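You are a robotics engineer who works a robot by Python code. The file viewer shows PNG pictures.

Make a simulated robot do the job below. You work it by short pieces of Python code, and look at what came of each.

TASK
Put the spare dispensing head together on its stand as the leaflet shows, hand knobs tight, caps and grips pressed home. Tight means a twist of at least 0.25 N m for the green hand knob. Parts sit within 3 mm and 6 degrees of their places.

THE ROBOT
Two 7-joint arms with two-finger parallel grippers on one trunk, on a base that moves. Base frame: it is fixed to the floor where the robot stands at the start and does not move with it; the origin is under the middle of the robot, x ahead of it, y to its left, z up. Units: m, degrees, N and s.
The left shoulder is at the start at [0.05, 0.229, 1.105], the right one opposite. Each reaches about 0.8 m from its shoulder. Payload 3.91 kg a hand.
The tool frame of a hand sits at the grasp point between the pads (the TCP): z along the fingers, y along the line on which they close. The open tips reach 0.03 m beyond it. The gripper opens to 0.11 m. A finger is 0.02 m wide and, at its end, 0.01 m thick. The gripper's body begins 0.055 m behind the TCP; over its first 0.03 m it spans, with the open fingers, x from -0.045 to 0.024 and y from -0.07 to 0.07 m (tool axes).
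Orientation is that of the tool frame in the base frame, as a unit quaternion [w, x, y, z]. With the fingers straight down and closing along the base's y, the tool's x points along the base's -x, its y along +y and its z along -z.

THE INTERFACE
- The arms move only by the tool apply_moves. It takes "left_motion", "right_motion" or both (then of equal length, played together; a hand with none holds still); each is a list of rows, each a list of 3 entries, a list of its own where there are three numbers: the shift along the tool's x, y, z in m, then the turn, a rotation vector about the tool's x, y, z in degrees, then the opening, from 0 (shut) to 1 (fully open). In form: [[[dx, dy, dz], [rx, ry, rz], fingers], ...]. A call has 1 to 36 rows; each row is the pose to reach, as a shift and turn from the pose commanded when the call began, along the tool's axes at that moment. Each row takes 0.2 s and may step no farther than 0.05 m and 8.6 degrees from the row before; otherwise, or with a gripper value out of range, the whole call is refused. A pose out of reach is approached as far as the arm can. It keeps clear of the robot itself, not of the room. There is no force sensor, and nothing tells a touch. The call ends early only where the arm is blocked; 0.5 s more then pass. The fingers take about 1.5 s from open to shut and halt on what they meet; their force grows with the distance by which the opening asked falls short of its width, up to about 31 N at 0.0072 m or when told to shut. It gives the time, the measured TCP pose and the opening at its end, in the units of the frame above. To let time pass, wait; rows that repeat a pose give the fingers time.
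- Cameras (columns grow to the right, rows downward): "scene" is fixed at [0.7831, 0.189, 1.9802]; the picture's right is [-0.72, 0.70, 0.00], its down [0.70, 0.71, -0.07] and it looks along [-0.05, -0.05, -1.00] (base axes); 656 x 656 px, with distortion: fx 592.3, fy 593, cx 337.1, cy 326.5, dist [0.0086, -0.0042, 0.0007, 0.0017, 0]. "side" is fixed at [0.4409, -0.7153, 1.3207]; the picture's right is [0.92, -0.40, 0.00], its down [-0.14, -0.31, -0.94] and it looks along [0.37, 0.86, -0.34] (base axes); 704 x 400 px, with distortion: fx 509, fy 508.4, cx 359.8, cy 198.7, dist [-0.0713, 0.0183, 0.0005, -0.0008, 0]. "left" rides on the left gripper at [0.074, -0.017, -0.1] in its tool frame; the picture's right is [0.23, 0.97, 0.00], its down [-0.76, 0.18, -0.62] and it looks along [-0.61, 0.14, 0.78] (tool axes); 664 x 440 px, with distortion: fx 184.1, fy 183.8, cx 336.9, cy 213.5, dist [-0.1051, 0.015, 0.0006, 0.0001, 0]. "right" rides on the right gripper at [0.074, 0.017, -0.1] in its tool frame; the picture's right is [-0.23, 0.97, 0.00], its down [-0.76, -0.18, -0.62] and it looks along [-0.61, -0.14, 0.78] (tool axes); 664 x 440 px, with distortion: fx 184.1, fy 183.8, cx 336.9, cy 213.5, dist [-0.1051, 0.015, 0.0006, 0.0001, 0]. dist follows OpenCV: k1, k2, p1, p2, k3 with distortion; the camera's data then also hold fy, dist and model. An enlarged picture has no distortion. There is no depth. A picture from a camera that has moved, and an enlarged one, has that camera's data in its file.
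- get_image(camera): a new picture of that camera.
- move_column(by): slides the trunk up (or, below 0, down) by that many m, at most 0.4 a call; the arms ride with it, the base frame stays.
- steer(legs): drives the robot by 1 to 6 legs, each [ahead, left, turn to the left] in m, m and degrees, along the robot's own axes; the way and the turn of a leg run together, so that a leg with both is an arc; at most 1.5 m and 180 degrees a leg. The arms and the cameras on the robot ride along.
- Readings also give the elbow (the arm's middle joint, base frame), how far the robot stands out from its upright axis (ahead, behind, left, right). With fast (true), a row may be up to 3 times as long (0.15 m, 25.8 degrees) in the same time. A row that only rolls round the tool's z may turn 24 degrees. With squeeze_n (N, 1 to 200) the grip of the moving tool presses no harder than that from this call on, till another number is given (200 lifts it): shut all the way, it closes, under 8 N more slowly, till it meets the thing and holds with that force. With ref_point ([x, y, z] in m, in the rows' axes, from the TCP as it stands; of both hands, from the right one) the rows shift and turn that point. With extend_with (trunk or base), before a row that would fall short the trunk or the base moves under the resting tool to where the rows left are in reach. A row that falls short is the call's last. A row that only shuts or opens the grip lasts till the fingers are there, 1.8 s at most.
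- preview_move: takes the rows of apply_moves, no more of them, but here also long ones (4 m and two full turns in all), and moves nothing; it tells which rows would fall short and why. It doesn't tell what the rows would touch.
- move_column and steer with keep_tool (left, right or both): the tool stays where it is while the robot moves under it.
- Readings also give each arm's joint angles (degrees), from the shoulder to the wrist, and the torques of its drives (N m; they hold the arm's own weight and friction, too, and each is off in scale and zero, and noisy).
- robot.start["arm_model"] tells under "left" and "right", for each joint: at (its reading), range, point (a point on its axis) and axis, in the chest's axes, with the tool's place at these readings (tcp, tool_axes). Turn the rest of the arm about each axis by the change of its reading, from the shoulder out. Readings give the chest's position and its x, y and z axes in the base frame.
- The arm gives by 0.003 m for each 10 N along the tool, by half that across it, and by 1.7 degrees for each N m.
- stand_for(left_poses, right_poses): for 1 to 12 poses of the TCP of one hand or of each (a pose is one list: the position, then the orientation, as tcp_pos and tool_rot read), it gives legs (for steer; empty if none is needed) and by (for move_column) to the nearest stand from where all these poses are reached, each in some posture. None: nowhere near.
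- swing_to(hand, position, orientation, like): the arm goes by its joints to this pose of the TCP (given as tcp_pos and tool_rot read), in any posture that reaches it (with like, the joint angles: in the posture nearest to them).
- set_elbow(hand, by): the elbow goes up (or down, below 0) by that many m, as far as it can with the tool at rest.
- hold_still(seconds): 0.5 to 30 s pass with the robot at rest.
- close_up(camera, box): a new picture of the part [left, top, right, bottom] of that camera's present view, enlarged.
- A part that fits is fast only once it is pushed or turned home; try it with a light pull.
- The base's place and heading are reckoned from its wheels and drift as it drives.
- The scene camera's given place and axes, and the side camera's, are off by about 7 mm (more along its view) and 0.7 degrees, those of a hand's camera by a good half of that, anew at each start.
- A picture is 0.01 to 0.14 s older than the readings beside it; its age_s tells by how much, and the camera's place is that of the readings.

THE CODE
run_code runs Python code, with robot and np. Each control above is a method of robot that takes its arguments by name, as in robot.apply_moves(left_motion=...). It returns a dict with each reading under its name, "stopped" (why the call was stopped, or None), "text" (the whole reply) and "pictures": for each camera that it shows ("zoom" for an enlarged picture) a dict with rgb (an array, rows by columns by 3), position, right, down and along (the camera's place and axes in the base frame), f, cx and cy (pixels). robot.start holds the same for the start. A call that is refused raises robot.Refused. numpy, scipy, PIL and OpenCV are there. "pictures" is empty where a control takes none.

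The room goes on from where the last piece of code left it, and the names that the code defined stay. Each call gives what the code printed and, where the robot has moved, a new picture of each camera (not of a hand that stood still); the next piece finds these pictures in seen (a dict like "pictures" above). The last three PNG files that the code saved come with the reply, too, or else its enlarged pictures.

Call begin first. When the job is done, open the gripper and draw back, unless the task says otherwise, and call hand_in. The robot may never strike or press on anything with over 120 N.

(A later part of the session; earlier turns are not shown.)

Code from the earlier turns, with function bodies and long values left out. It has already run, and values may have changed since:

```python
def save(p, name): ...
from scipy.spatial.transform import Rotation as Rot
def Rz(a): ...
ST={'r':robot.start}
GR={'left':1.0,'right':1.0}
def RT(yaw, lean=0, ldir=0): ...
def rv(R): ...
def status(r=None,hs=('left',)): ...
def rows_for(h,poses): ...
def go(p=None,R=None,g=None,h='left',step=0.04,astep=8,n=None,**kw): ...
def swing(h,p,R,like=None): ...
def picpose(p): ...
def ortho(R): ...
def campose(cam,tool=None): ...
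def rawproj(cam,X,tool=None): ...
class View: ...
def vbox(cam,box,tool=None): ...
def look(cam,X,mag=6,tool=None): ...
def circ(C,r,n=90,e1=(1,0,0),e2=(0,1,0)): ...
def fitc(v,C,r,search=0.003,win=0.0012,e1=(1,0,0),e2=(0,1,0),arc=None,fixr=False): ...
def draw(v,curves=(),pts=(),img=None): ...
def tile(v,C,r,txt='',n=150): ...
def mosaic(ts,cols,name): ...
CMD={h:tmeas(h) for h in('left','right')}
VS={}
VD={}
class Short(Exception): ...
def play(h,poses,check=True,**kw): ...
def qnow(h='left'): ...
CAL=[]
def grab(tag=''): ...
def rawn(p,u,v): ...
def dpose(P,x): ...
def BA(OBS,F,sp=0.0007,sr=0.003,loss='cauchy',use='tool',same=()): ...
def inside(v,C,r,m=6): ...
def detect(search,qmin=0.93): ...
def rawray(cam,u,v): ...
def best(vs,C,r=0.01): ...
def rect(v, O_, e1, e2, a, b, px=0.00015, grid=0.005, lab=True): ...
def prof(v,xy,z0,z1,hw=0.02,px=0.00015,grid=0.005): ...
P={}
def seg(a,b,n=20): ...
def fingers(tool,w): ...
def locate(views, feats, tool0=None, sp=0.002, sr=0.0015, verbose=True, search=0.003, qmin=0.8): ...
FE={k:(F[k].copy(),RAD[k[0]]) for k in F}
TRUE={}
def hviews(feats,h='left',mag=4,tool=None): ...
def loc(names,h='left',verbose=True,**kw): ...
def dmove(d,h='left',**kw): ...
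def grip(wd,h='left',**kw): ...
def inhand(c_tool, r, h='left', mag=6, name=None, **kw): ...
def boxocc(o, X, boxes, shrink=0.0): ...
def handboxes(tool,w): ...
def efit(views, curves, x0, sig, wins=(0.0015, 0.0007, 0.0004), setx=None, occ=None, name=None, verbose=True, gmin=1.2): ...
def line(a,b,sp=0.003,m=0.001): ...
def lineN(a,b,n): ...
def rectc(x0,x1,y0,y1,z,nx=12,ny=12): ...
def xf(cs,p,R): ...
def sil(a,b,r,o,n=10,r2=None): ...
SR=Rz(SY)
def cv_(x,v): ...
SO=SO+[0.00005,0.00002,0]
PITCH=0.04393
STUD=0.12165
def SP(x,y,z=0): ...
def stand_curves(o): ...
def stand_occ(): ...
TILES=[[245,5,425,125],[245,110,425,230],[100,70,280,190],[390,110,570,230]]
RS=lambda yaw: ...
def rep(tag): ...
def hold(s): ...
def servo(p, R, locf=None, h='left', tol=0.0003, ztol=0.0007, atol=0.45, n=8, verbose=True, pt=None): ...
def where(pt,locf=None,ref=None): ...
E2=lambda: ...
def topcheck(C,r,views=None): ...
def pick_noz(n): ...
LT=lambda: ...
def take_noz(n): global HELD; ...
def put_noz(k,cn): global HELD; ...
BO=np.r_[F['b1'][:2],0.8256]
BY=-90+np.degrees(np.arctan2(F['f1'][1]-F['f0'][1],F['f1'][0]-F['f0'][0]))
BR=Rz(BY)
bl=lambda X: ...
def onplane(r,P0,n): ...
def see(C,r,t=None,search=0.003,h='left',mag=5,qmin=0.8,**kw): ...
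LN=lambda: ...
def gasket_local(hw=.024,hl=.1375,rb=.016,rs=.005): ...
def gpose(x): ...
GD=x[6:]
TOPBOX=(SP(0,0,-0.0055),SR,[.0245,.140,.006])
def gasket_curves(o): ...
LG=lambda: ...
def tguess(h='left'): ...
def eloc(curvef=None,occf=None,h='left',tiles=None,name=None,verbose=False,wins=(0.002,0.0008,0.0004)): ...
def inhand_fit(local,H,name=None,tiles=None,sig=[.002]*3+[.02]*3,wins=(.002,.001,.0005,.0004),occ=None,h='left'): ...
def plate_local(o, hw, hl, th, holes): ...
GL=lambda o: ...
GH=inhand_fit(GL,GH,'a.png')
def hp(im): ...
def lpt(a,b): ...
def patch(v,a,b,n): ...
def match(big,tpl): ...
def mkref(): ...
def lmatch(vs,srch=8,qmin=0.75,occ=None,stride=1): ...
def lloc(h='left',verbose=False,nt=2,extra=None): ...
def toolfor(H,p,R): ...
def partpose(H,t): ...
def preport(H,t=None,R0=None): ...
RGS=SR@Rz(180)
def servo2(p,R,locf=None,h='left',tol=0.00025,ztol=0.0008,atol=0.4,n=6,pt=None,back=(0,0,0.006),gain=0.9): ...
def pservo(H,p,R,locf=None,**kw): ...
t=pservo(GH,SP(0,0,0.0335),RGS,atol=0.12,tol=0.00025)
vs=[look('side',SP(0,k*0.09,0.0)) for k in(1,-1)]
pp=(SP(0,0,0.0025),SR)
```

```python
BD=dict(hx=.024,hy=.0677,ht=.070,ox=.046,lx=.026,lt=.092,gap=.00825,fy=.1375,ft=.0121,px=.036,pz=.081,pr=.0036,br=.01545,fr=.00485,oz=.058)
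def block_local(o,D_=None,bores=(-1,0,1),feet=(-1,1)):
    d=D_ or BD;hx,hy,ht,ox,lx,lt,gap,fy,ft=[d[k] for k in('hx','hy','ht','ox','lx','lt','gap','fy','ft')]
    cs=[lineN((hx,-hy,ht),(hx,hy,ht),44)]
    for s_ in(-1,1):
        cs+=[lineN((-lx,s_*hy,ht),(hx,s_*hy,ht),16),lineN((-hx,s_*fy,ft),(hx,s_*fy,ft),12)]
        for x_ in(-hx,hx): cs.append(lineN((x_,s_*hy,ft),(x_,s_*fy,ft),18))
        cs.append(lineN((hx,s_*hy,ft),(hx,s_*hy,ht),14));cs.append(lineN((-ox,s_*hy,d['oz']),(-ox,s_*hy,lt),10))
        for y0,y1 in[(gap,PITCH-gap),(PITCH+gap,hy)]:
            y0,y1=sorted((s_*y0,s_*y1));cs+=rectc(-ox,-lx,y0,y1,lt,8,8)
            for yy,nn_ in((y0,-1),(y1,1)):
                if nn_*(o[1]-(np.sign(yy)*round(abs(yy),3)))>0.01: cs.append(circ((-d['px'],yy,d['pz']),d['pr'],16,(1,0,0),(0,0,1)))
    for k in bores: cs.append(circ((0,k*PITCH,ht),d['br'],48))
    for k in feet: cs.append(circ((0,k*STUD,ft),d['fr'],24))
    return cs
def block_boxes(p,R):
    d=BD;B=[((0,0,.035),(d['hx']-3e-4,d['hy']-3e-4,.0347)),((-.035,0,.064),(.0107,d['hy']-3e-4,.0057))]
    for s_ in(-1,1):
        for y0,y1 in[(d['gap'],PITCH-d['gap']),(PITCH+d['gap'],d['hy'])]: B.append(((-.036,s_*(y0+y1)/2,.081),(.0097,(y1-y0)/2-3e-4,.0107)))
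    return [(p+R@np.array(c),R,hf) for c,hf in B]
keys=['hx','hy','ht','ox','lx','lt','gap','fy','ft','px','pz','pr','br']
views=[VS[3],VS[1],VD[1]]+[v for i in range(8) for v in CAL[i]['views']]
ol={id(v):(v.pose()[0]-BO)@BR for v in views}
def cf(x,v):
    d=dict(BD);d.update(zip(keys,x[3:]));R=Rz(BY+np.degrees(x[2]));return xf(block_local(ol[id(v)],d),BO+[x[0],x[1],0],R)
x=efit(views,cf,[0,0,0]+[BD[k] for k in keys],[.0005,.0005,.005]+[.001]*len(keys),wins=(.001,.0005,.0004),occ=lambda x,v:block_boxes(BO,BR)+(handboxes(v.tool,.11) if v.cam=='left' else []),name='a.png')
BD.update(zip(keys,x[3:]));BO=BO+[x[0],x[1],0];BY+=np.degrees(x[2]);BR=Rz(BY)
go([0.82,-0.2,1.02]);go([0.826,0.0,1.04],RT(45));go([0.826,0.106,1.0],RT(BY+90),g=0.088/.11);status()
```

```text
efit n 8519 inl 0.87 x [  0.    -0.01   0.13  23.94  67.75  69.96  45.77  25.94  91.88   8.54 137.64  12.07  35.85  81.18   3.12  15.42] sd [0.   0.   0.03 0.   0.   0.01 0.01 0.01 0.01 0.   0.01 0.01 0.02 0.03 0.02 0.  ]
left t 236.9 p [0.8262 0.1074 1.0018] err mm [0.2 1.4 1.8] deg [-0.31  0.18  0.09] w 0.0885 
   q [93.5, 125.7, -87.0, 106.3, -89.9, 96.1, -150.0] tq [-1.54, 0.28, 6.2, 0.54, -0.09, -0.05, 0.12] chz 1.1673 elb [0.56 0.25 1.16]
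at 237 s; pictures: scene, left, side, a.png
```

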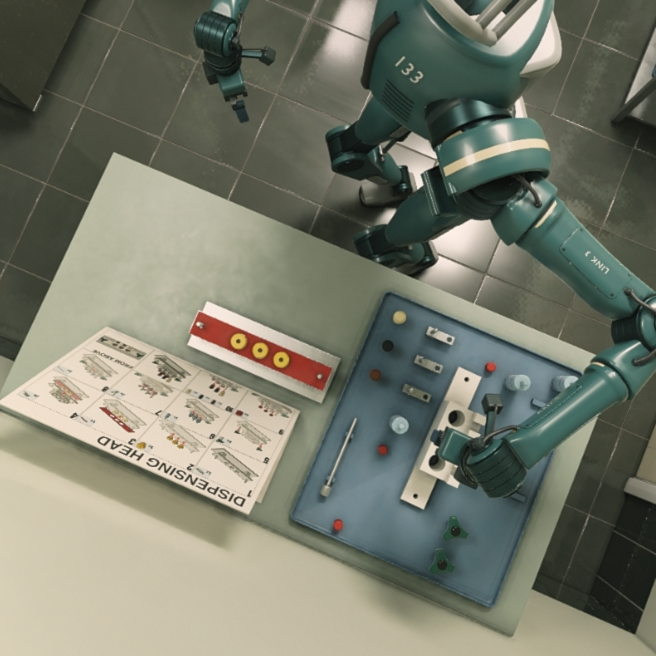

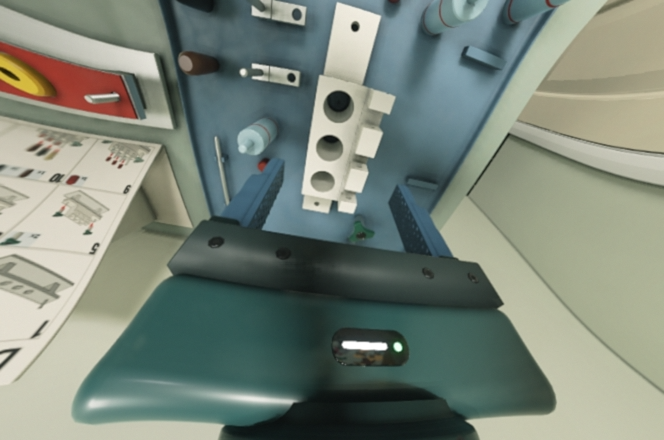

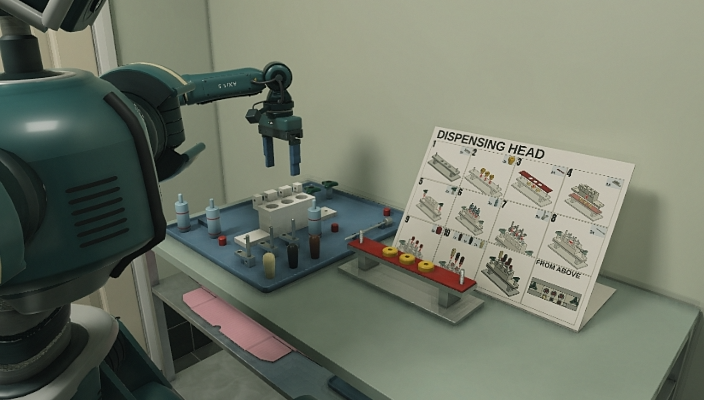

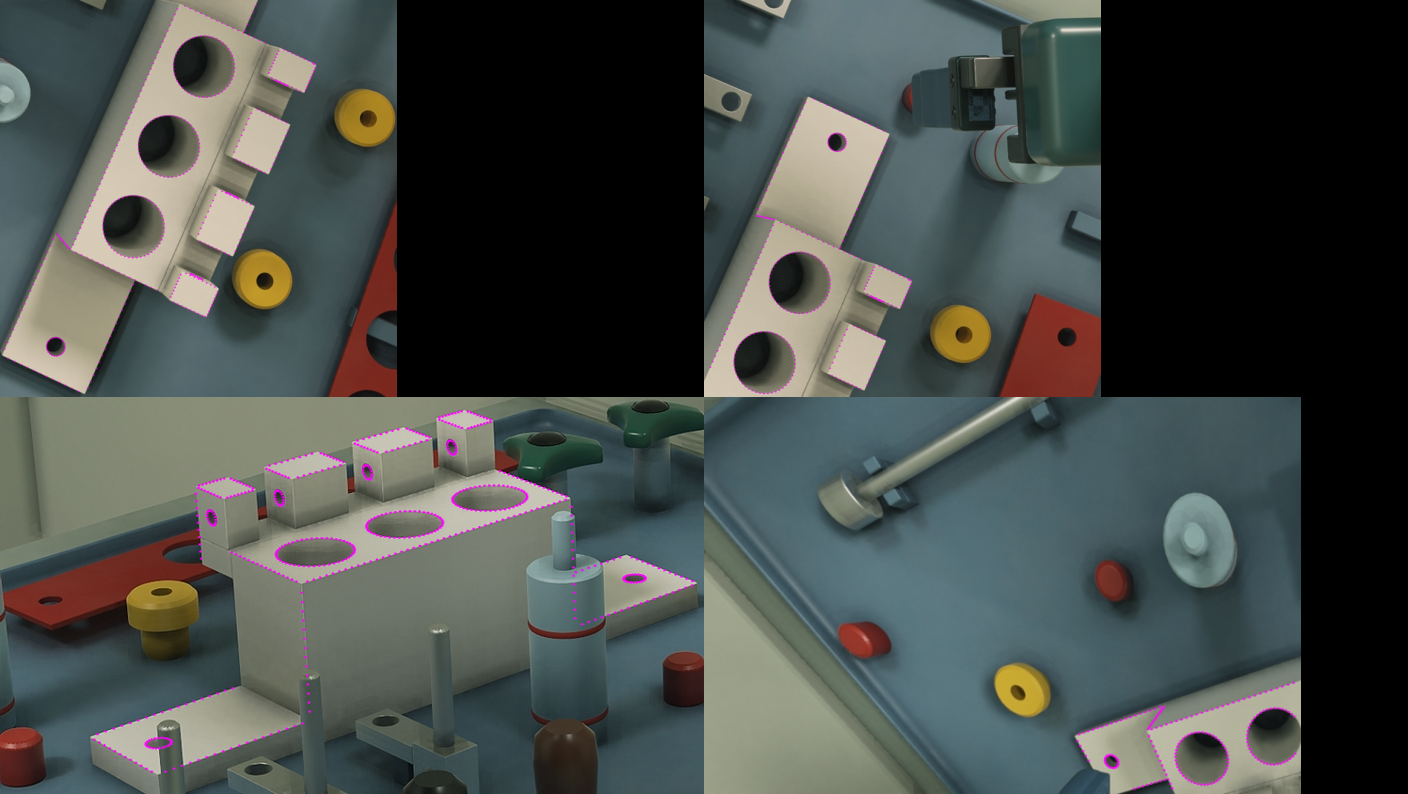

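```python
LB=lambda:eloc(lambda o:xf(block_local((o-BO)@BR),BO,BR),lambda:block_boxes(BO,BR),tiles=TILES[:2])
RB=RT(BY+90);TB=BO+BR@[-0.0109,0,0.076]
t=LB();print(t[0],ST['efit'])
go(TB+[0,0,0.06]+CMD['left'][0]-t[0],RB,step=0.02);servo(TB+[0,0,0.06],RB,LB,tol=0.001,n=3)
dmove([0,0,-0.06],step=0.012);tg=servo2(TB,RB,LB,tol=0.0005,n=4);print(ST['efit'])
assert ST['efit']['inl']>0.6
w=grip(0,squeeze_n=200);print(w);assert w>0.066
tq0=ST['r']['left_joint torques']
BH=(tg[1].T@(BO-tg[0]),tg[1].T@BR);print(BH)
dmove([0,0,0.015],step=0.005);BH=inhand_fit(block_local,BH,occ=block_boxes)
dmove([0,0,0.125],step=0.02);BH=inhand_fit(block_local,BH,'a.png',occ=block_boxes);print(BH);status()
```

```text
[0.8262 0.1067 0.9999] {'n': 581, 'inl': 0.8950086058519794, 'sd': array([0.    , 0.    , 0.    , 0.0002, 0.0001, 0.0001])}
 servo 1.27 0.61 -> left [ 0.61  0.09 -0.14] [-0.02  0.18 -0.12]
 servo 1.05/0.17 0.97/0.19 0.44/0.19 -> left [-0.43  0.13 -0.65] [ 0.02  0.16 -0.11]
{'n': 300, 'inl': 0.8633333333333333, 'sd': array([0.    , 0.    , 0.    , 0.0005, 0.0005, 0.0003])}
0.0698
(array([ 0.0007, -0.0108,  0.0767]), array([[ 0.0019, -1.    , -0.0028],
       [-1.    , -0.0019, -0.0003],
       [ 0.0003,  0.0028, -1.    ]]))
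efit n 290 inl 0.85 x [-0.31 -0.04 -0.07  0.21  0.11 -0.59] sd [0.03 0.04 0.03 0.52 0.52 0.39]
efit n 289 inl 0.86 x [ 0.03 -0.04 -0.03  0.25 -0.34  0.45] sd [0.03 0.05 0.03 0.57 0.51 0.38]
(array([ 0.0004, -0.0108,  0.0766]), array([[ 0.0017, -1.    , -0.0026],
       [-1.    , -0.0017,  0.0002],
       [-0.0002,  0.0026, -1.    ]]))
left t 248.6 p [0.8272 0.1062 1.0418] err mm [0.8 0.2 0.3] deg [-0.05 -0.22  0.09] w 0.0698 
   q [86.6, 124.9, -77.2, 105.5, -85.5, 98.9, -149.3] tq [-0.51, 0.49, 8.29, -0.1, -0.06, 0.0, 0.16] chz 1.1686 elb [0.56 0.25 1.18]
at 249 s; pictures: scene, left, side, a.png
```

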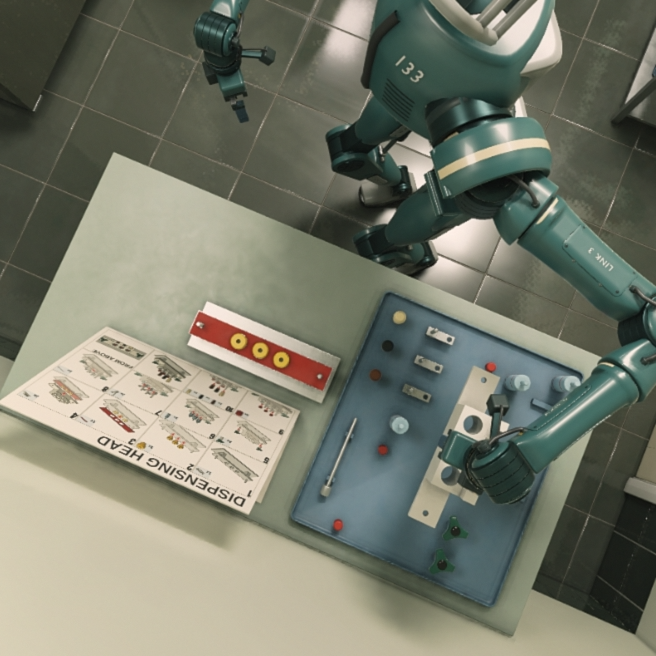

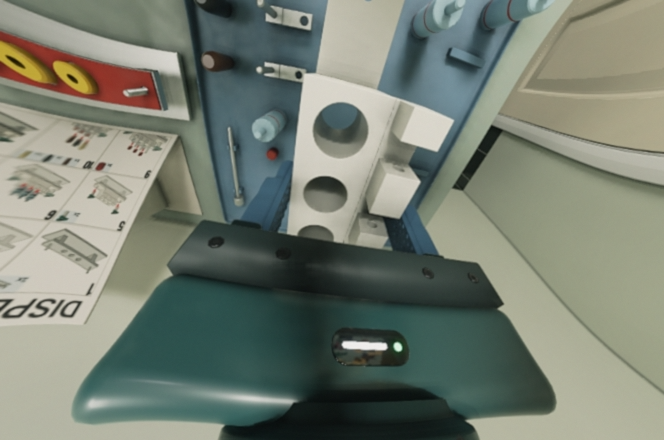

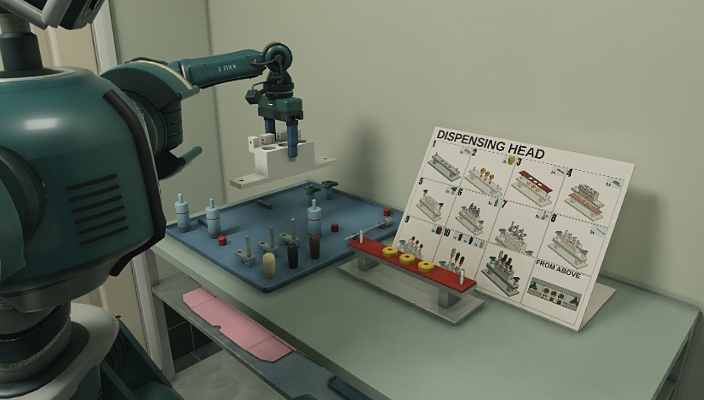

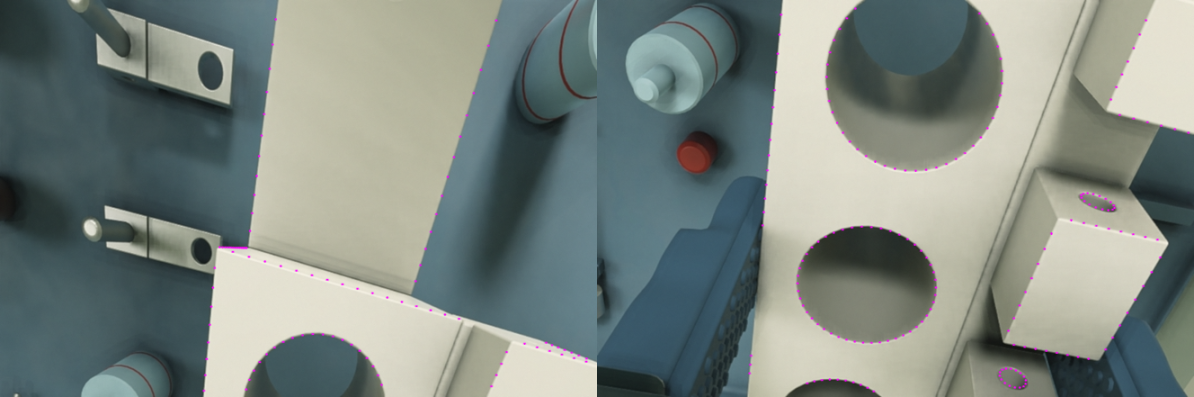

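```python
HELD=[(BH[0]+BH[1]@[-.011,0,.046],[.069,.036,.047]),(BH[0]+BH[1]@[0,0,.006],[.139,.025,.007])]
go([0.81,0.0,1.04],RT(90),step=0.02,astep=5)
go(*toolfor(BH,SP(0,0,0.085),SR),step=0.025)
BH=inhand_fit(block_local,BH,occ=block_boxes)
go(*toolfor(BH,SP(0,0,0.036),SR),step=0.012)
t=pservo(BH,SP(0,0,0.031),SR,atol=0.15,tol=0.0003,n=7);preport(BH,t)
vs=[look('side',SP(0,k*0.08,0.06)) for k in(1,-1)];pp=partpose(BH,t)
x=efit(vs,lambda x,v:xf(block_local((v.pose()[0]-pp[0])@pp[1]),*dpose(pp,x)),np.zeros(6),[.0005]*3+[.003]*3,occ=lambda x,v:handboxes(t,.07)+block_boxes(*pp),name='a.png');status()
```

```text
efit n 290 inl 0.88 x [ 0.03 -0.08 -0.07  1.84  1.11  0.47] sd [0.04 0.05 0.03 0.55 0.57 0.4 ]
 servo 0.48/0.18 1.30/0.18 0.83/0.28 0.50/0.49 0.28/0.37 1.08/0.26 0.74/0.18 1.01/0.19 -> left [-0.88 -0.49  0.09] [ 0.18  0.02 -0.05]
 part at [ 0.88  0.48 30.91] rot [-0.18 -0.01  0.05] true-cmd [0.46 0.8  0.41] tq [13.47, 1.99, 8.21, 0.43, -0.11, -0.15, 0.09]
efit n 484 inl 0.81 x [-0.03  0.18 -0.34  1.7   1.83  0.91] sd [0.1  0.08 0.06 0.12 0.25 0.24]
left t 267.1 p [ 0.8057 -0.2856  0.9824] err mm [-0.6  0.8  0.1] deg [-0.26 -0.06  0.18] w 0.0698 
   q [75.6, 64.6, -71.9, 101.7, -94.9, 96.2, -3.2] tq [13.47, 1.99, 8.21, 0.43, -0.11, -0.15, 0.09] chz 1.1735 elb [0.76 0.01 1.14]
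at 267 s; pictures: scene, left, side, a.png
```

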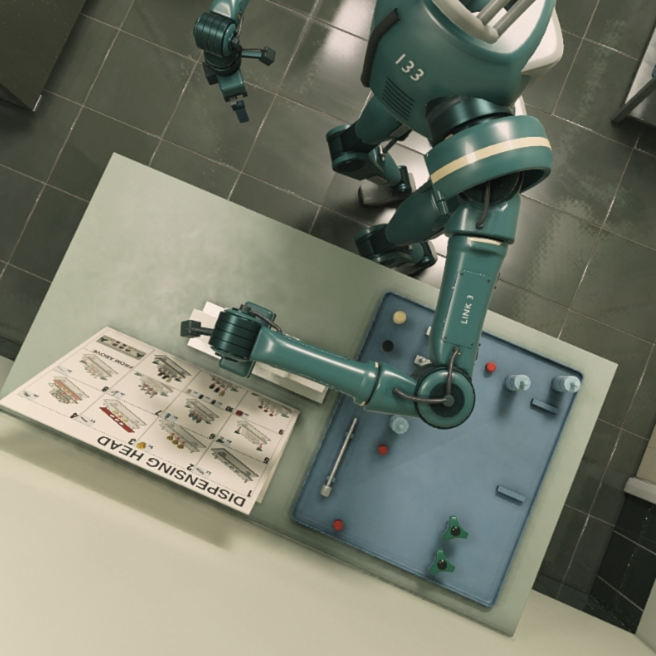

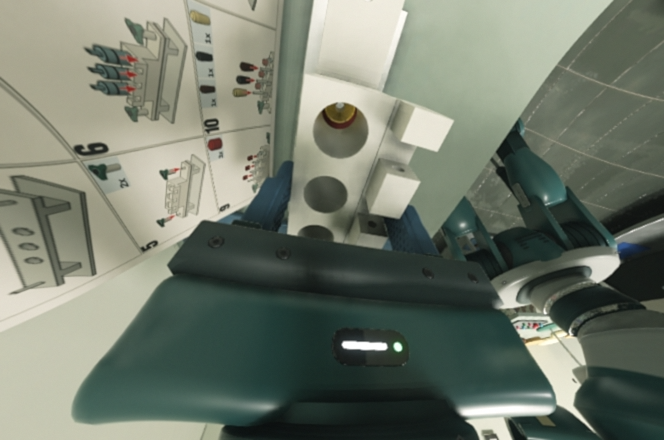

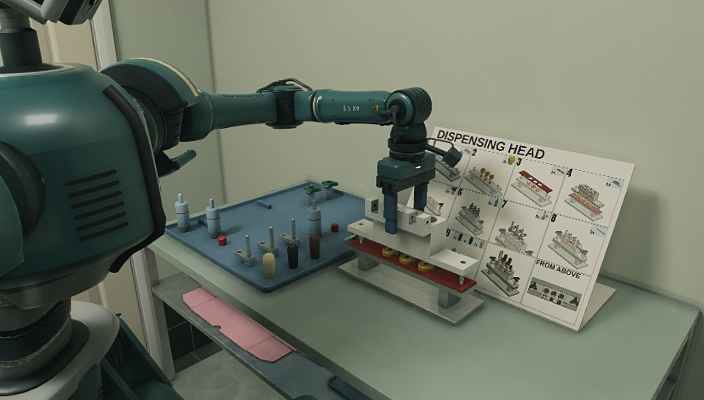

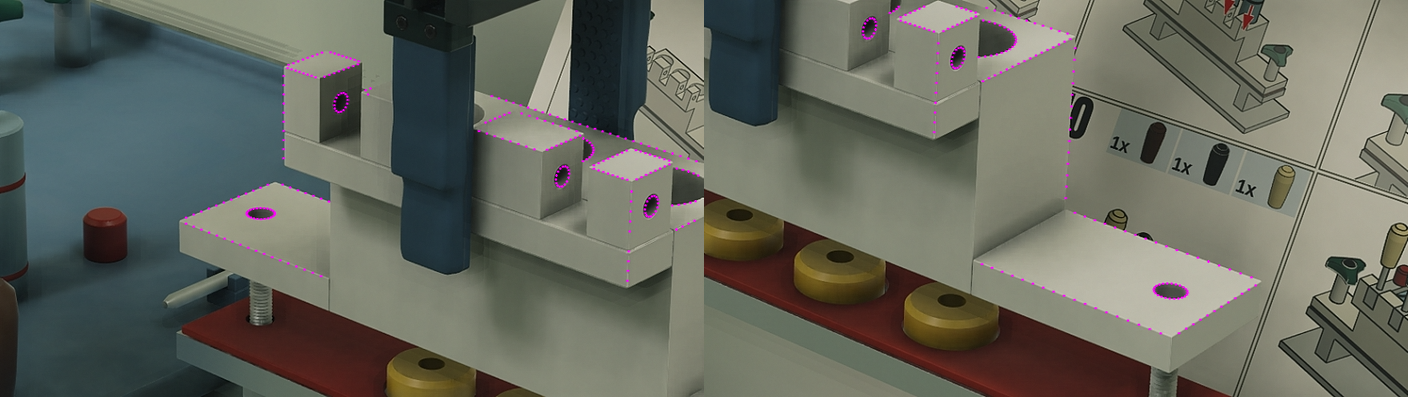

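```python
t=servo(SP(0,0,0.0305),SR@BH[1].T,lloc,pt=BH[0],atol=0.6,tol=0.00035,n=8);X=preport(BH,t)
if np.linalg.norm(X[:2])<0.0005:
    for dz in(0.004,0.004,0.006,0.005,0.004):
        dmove([0,0,-dz],check=False,step=0.002);X=preport(BH)
        c=partpose(BH,CMD['left'])[0]
        if X[2]-(c[2]-SO[2])>0.0022: print('resisting');break
BH2=inhand_fit(block_local,BH,occ=block_boxes)
save(look('side',SP(0,0,0.03),4).img,'a.png')
```

```text
servo 0.99 0.74 0.42 0.46 0.91 0.56 0.54 0.22 -> left [ 0.21 -0.07 -0.15] [ 0.21  0.   -0.05]
 part at [-0.21  0.08 30.65] rot [-0.21  0.    0.05] true-cmd [-0.07  1.22  0.81] tq [13.31, 2.09, 8.35, 1.08, -0.16, -0.1, 0.14]
 part at [-0.64 -0.63 26.15] rot [-0.21  0.    0.04] true-cmd [-0.49  0.51  0.31] tq [13.58, 2.08, 8.46, 0.95, -0.17, -0.09, 0.16]
 part at [-0.14 -0.75 21.93] rot [-0.18  0.    0.06] true-cmd [0.02 0.4  0.09] tq [13.37, 2.22, 8.31, 0.76, -0.14, -0.1, 0.09]
 part at [-0.63 -0.7  15.83] rot [-0.17  0.02  0.04] true-cmd [-0.47  0.44 -0.02] tq [13.5, 3.07, 8.8, 0.52, -0.08, -0.02, 0.08]
 part at [-0.1   0.15 11.52] rot [-0.22 -0.01  0.04] true-cmd [0.04 1.3  0.68] tq [13.45, 2.95, 8.33, 1.0, -0.12, -0.05, 0.11]
 part at [-0.34 -0.22  7.04] rot [-0.18 -0.    0.02] true-cmd [-0.19  0.92  0.2 ] tq [13.38, 2.88, 8.41, 0.75, -0.11, -0.13, 0.05]
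efit n 290 inl 0.78 x [-0.08 -0.07  0.02  0.87 -0.86  0.48] sd [0.04 0.05 0.03 0.62 0.6  0.48]
at 274 s; pictures: scene, left, side, a.png
```

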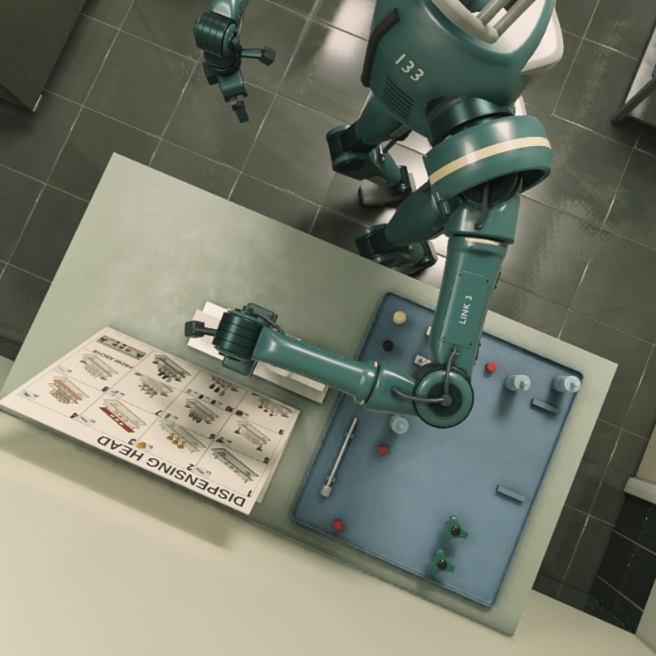

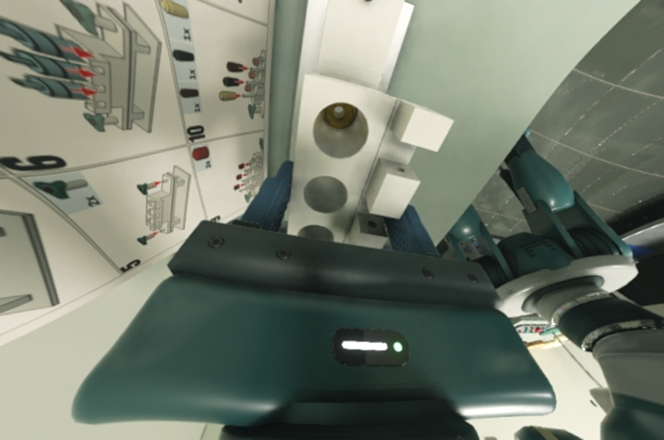

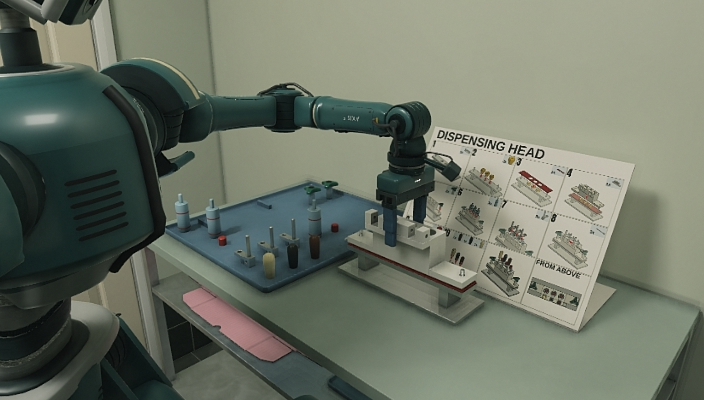

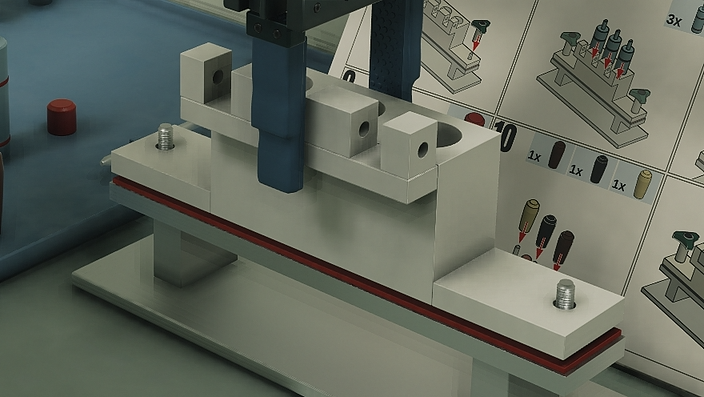

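```python
for dz in(0.003,0.002,0.0015):
    dmove([0,0,-dz],check=False,step=0.0015);X=preport(BH)
grip(0.088);HELD=[];dmove([0,0,0.06],step=0.015);dmove([0,0,0.03])
BP=(SP(0,0,0.0028),SR)
def fit_block(name=None,extra=(),occ=(),bores=(-1,0,1),feet=(-1,1),scene=False):
    global BP
    t=lloc();vs=[look('side',SP(0,k*0.08,0.05)) for k in(1,-1)]+[vbox('left',b,t) for b in TILES[:2]]+([look('scene',SP(0,k*0.05,0.05)) for k in(1,-1)] if scene else []);pp=BP
    x=efit(vs,lambda x,v:xf(block_local((v.pose()[0]-pp[0])@pp[1],bores=bores,feet=feet),*dpose(pp,x)),np.zeros(6),[.001]*3+[.004]*3,occ=lambda x,v:handboxes(t,ST['r']['left_gripper_width'])+block_boxes(*pp)+list(occ),name=name)
    BP=dpose(pp,x);print('block',np.round((BP[0]-SO)@SR*1e3,2),np.round(rv(SR.T@BP[1]),2))
fit_block('a.png')
```

```text
part at [-0.44 -0.62  4.5 ] rot [-0.19 -0.    0.05] true-cmd [-0.28  0.52  0.66] tq [13.15, 2.58, 8.34, 1.24, -0.1, -0.1, 0.12]
 part at [-0.26 -0.48  3.4 ] rot [-0.14  0.02 -0.02] true-cmd [-0.11  0.66  1.56] tq [12.25, 3.58, 7.51, 0.84, -0.17, 0.03, 0.1]
 part at [-0.22 -0.04  2.95] rot [ 0.06 -0.14  0.08] true-cmd [-0.07  1.11  2.61] tq [11.47, 2.41, 6.82, 0.52, -0.25, -0.24, 0.1]
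efit n 1223 inl 0.77 x [-0.28  0.15 -0.02  1.22 -1.95  1.72] sd [0.01 0.01 0.01 0.1  0.18 0.12]
block [-0.28  0.16  2.78] [ 0.07 -0.11  0.1 ]
at 279 s; pictures: scene, left, side, a.png
```

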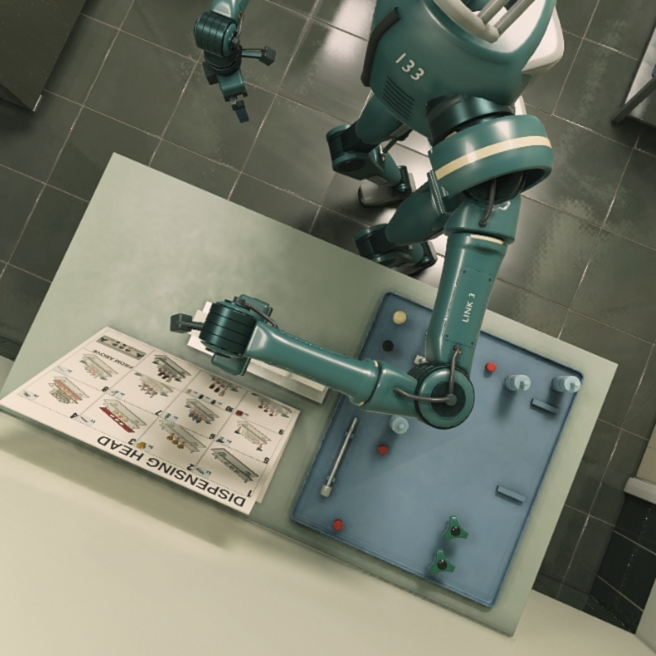

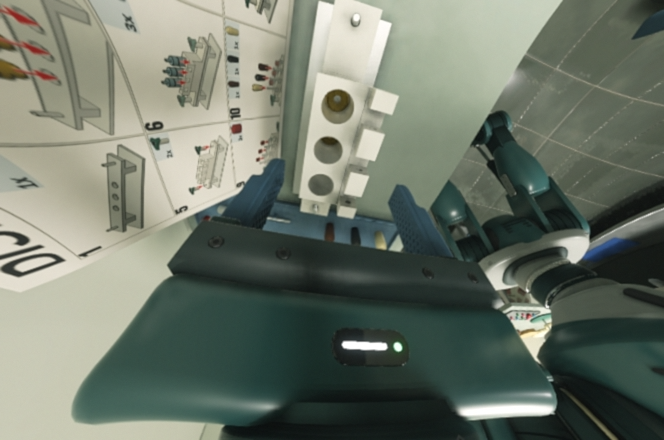

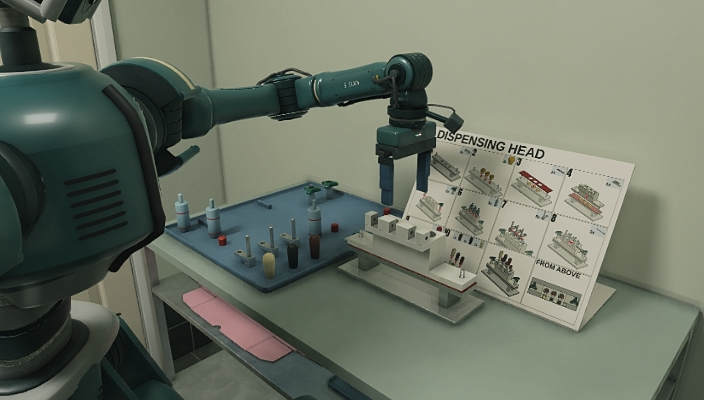

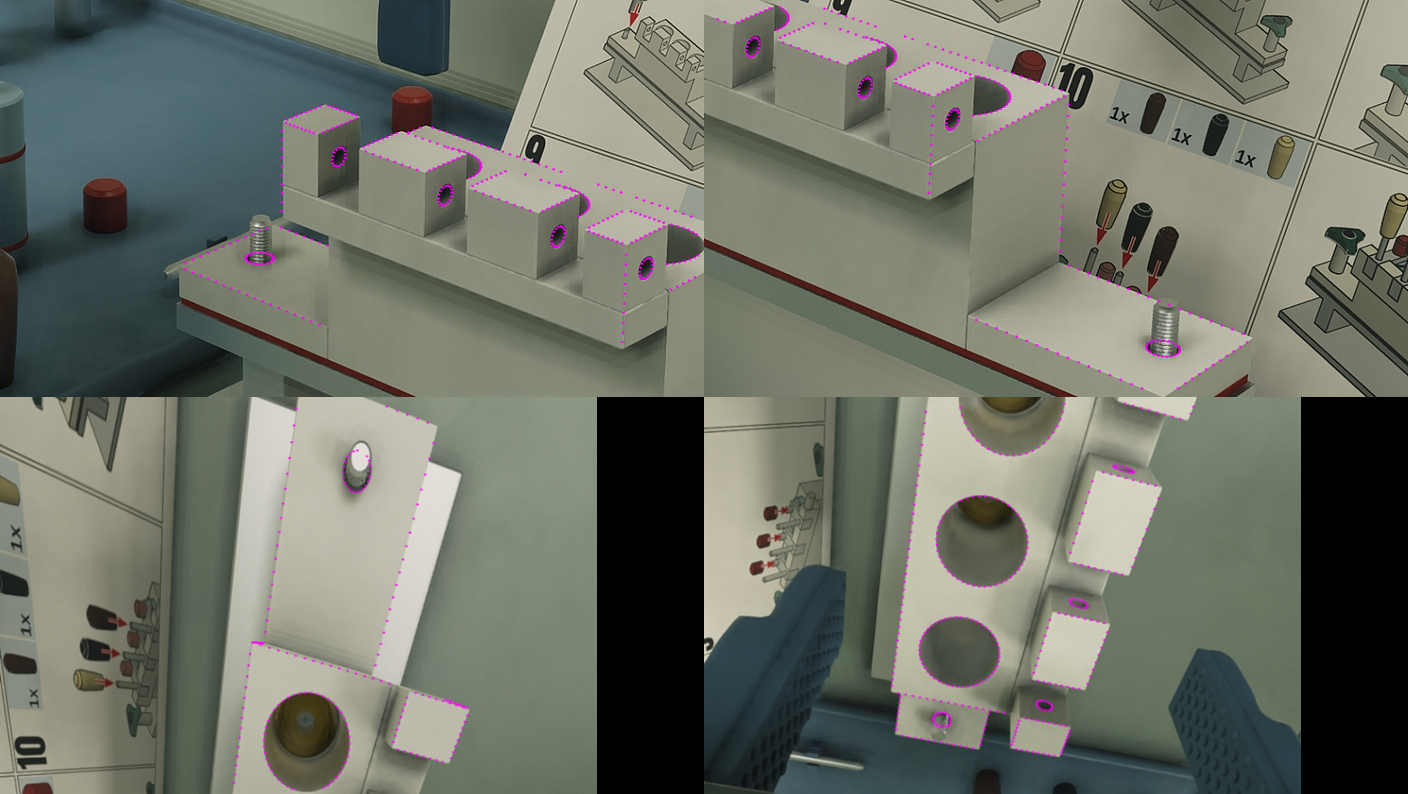

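```python
vk=vbox('scene',[395,495,505,605])
go([0.82,-0.15,1.07]);go([0.85,0.05,1.04],RT(70));go([0.96,0.15,0.97],RT(60));status()
t=tguess();vh=look('left',[1.0,0.177,0.87],4,t)
for k in('k0','k1'):
    C,r_,q=fitc(vk,np.r_[P[k][:2],0.8745],0.009,search=0.004);print(k,C,r_,q);P[k]=C
ims=[rect(vk,P[k],[1,0,0],[0,1,0],(-.032,.032),(-.032,.032),0.00013) for k in('k0','k1')]
save(np.hstack(ims),'a.png');save(vh.img,'b.png')
vd=look('side',P['k1']);save(np.hstack([prof(vd,P[k],0.82,0.885,0.032,0.00013) for k in('k0','k1')]),'c.png')
```

```text
left t 283.4 p [0.9572 0.1517 0.9726] err mm [-2.8  1.7  2.6] deg [-0.18 -0.18  0.21] w 0.0879 
   q [76.2, 105.0, -83.9, 65.9, -83.7, 84.7, -108.9] tq [1.53, 3.98, 5.83, -0.53, -0.09, -0.15, 0.14] chz 1.1698 elb [0.66 0.19 1.19]
k0 [1.0361 0.1792 0.8745] 0.009151130799252342 0.95
k1 [0.9711 0.1782 0.8745] 0.009141357345831286 0.95
at 283 s; pictures: scene, left, side, a.png, b.png, c.png
```

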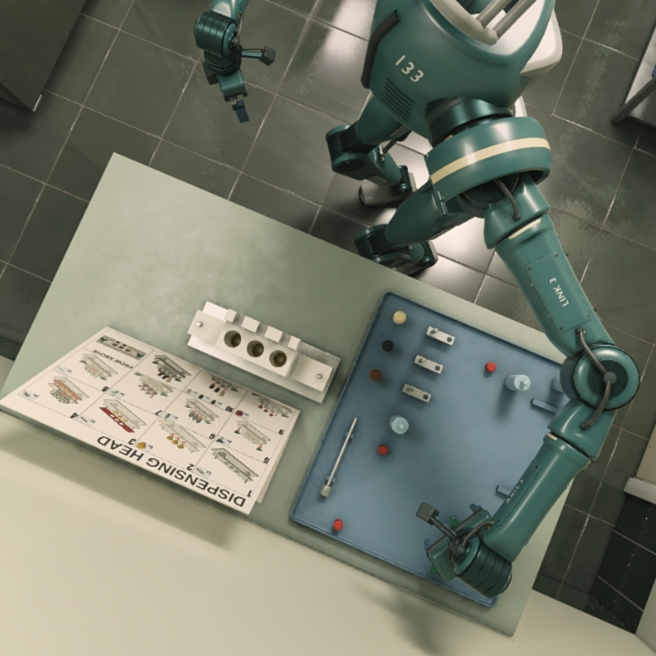

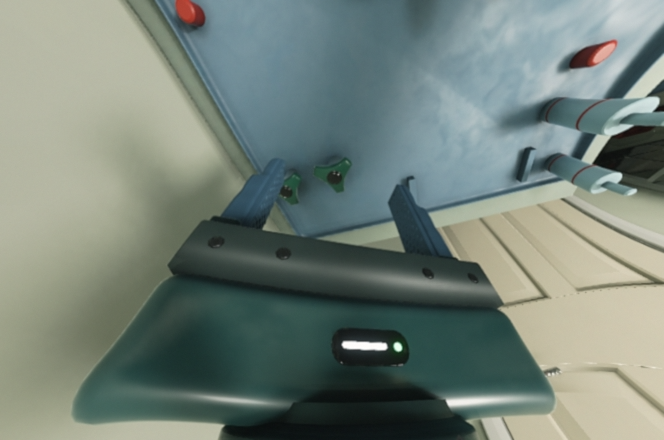

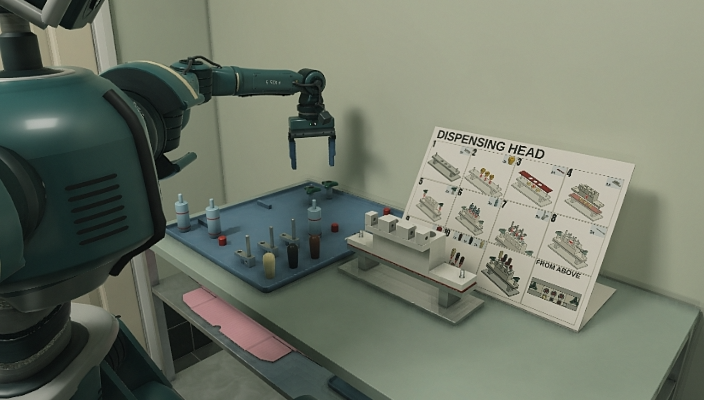

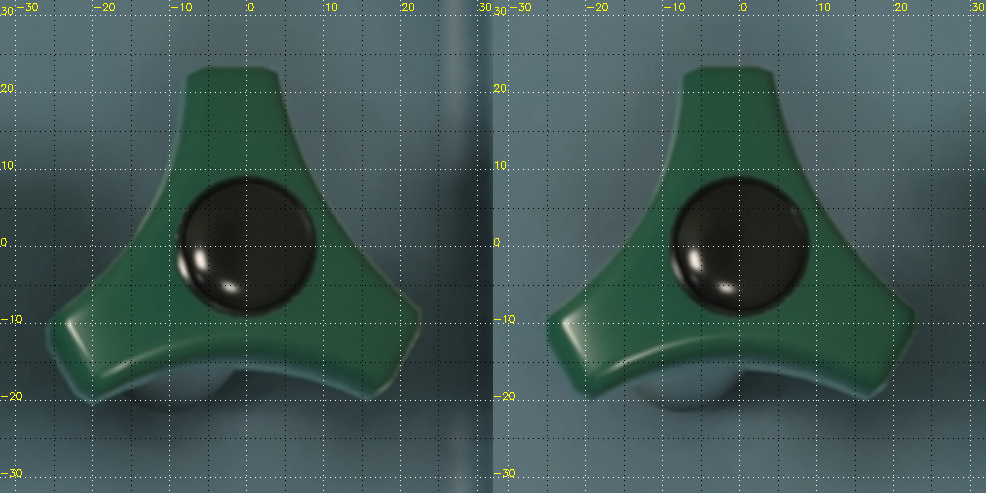

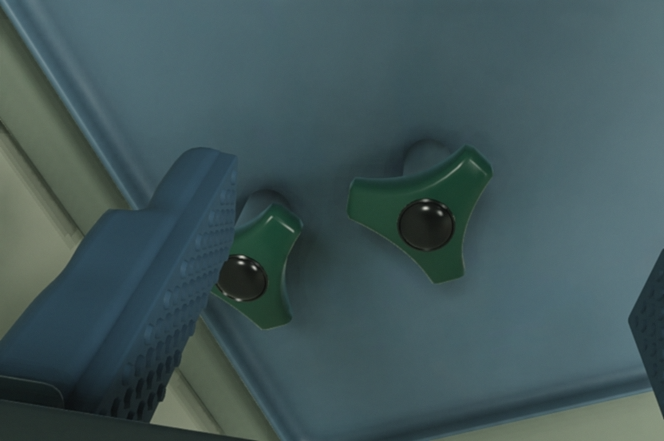

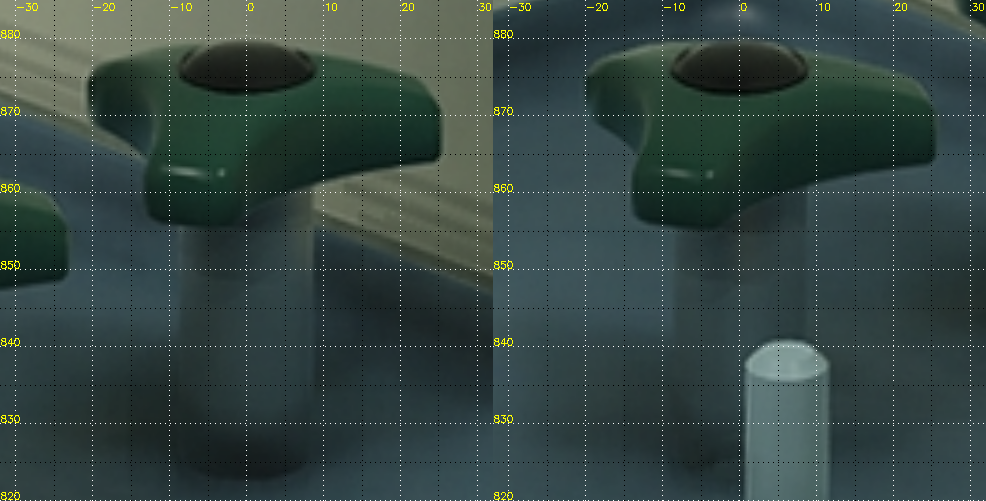

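```python
KZ=0.8758;KR=0.00915;KOFF=0.0052
for k in('k0','k1'):
    C,r_,q=fitc(vk,np.r_[P[k][:2],KZ],KR,search=0.002);v=look('side',C);C2,r2,q2=fitc(v,C,KR,search=0,arc=(150,290),fixr=True);print(k,C,q,C2-C,q2);FE[k]=(C,KR)
def kloc(names): 
    feats=[FE[n] for n in names];t0=tguess();vs=hviews(feats,tool=t0);ST['vs']=vs
    t=locate(vs,feats,sp=0.0007,verbose=False,qmin=0.7);TRUE['left']=t;return t
RK=RT(120.5);kpt=np.array([0,-KOFF,0.0122])  # cap circle's centre in tool axes (lobe on +y)
K=FE['k1'][0]
go(K+[0,0,0.06]-RK@kpt,RK,g=0.050/.11,step=0.02)
t=kloc(['k0','k1']);print(t[0]-tguess()[0]);see(K,KR,qmin=0.6)
go(K+[0,0,0.025]-RK@kpt,step=0.012);t=servo(K+[0,0,0.025],RK,lambda:kloc(['k0','k1']),pt=kpt,tol=0.0007,n=4)
dmove([0,0,-0.025],step=0.008);t=servo(K,RK,lambda:kloc(['k0','k1']),pt=kpt,tol=0.0005,n=5);see(K,KR,qmin=0.6)
save(draw(ST['sv'],fingers(t,0.05)),'a.png');status()
```

```text
k0 [1.0358 0.1788 0.8758] 0.95 [0.0006 0.0009 0.    ] 0.6444444444444445
k1 [0.9709 0.1779 0.8758] 0.95 [0.0003 0.0004 0.    ] 0.7666666666666667
[-0.0005 -0.0008  0.0006]
 see [-0.58  0.4   0.  ] r 8.88 q 0.61
 servo 1.34 0.81 0.79 0.36 -> left [0.07 0.35 0.06] [-0.07 -0.09 -0.02]
 servo 1.05 1.08 0.98 0.15 0.17 1.25 -> left [-1.22 -0.29 -0.5 ] [-0.07  0.03 -0.24]
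 see [ 0.05 -0.    0.  ] r 9.05 q 0.65
left t 290.5 p [0.9675 0.1771 0.8879] err mm [-0.3  1.5 -0.3] deg [0.08 0.09 0.02] w 0.0496 
   q [67.9, 98.9, -95.5, 54.5, -70.5, 70.2, -57.4] tq [3.01, 5.83, 4.64, -1.82, -0.05, 0.0, 0.04] chz 1.1642 elb [0.68 0.17 1.17]
at 291 s; pictures: scene, left, side, a.png
```

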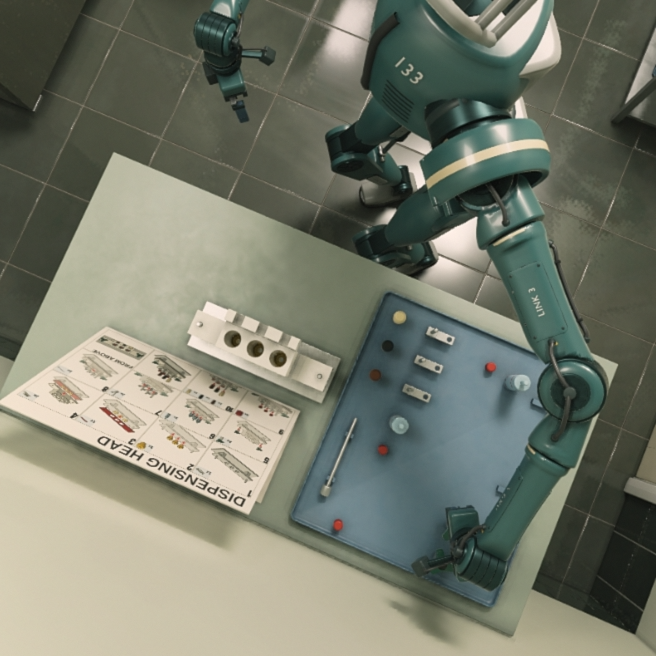

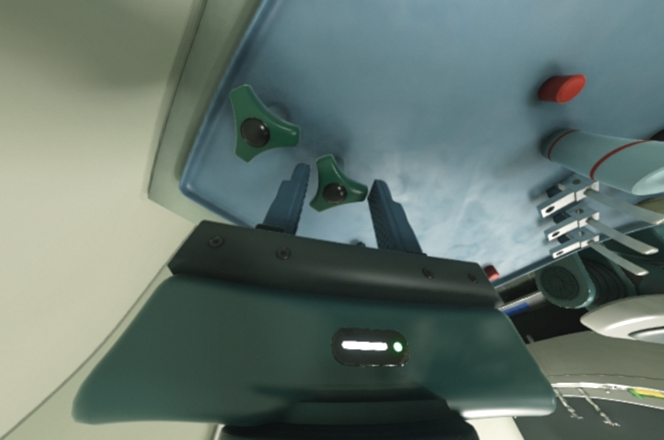

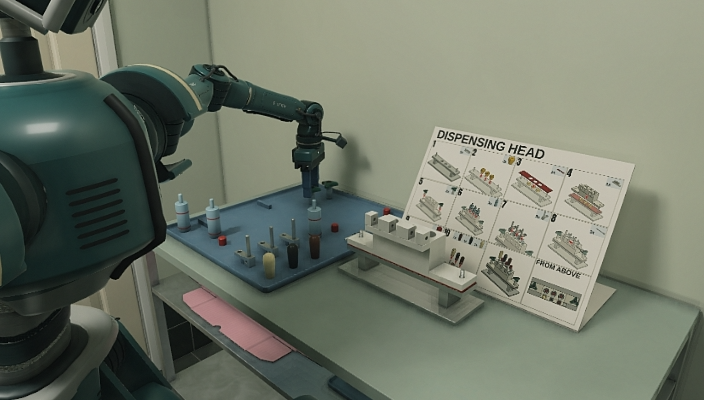

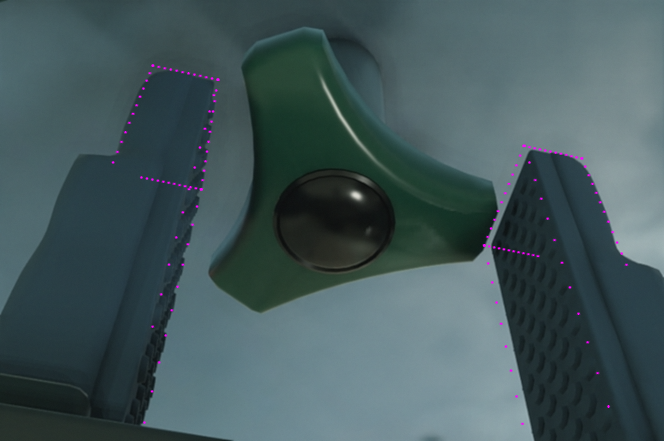

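```python
dmove([0.0007,0,0],check=False)
w=grip(0,squeeze_n=8);print(w);w=grip(0,squeeze_n=200);print(w)
dmove([0,0,0.02],step=0.006);go([0.93,0.13,1.0],step=0.025)
C,v=inhand(kpt,KR,name='a.png')
go([0.85,-0.05,1.04]);go(SP(0,STUD,0.028+0.0624+0.03),RS(120))
HELD=[([0,-KOFF,.02],[.026,.026,.012]),([0,-KOFF,.045],[.009,.009,.018])];STATIC=[TOPBOX]+block_boxes(*BP)
t=lloc(verbose=True);status()
kb=t[0]+t[1]@(C+[0,0,0.0502]);vd=look('side',kb+[0,0,.02])
save(prof(vd,kb,kb[2]-0.01,kb[2]+0.06,0.032,0.00013),'b.png');print(kb)
```

```text
0.0413
0.0407
inhand [-0.36 -4.77 12.2 ] 9.12 0.88
lloc n 23 res 0.023 [ 0.11 -0.08  0.82 -0.11 -0.39 -0.09]
left t 297.9 p [ 0.8148 -0.1644  0.9957] err mm [-0.4 -0.  -0. ] deg [-0.01  0.16 -0.27] w 0.0407 
   q [69.6, 87.3, -65.4, 113.0, -89.1, 94.3, 16.1] tq [7.56, 4.07, 6.44, 0.25, 0.03, -0.14, 0.09] chz 1.1666 elb [0.72 0.12 1.16]
[ 0.8186 -0.1609  0.9341]
at 298 s; pictures: scene, left, side, a.png, b.png
```

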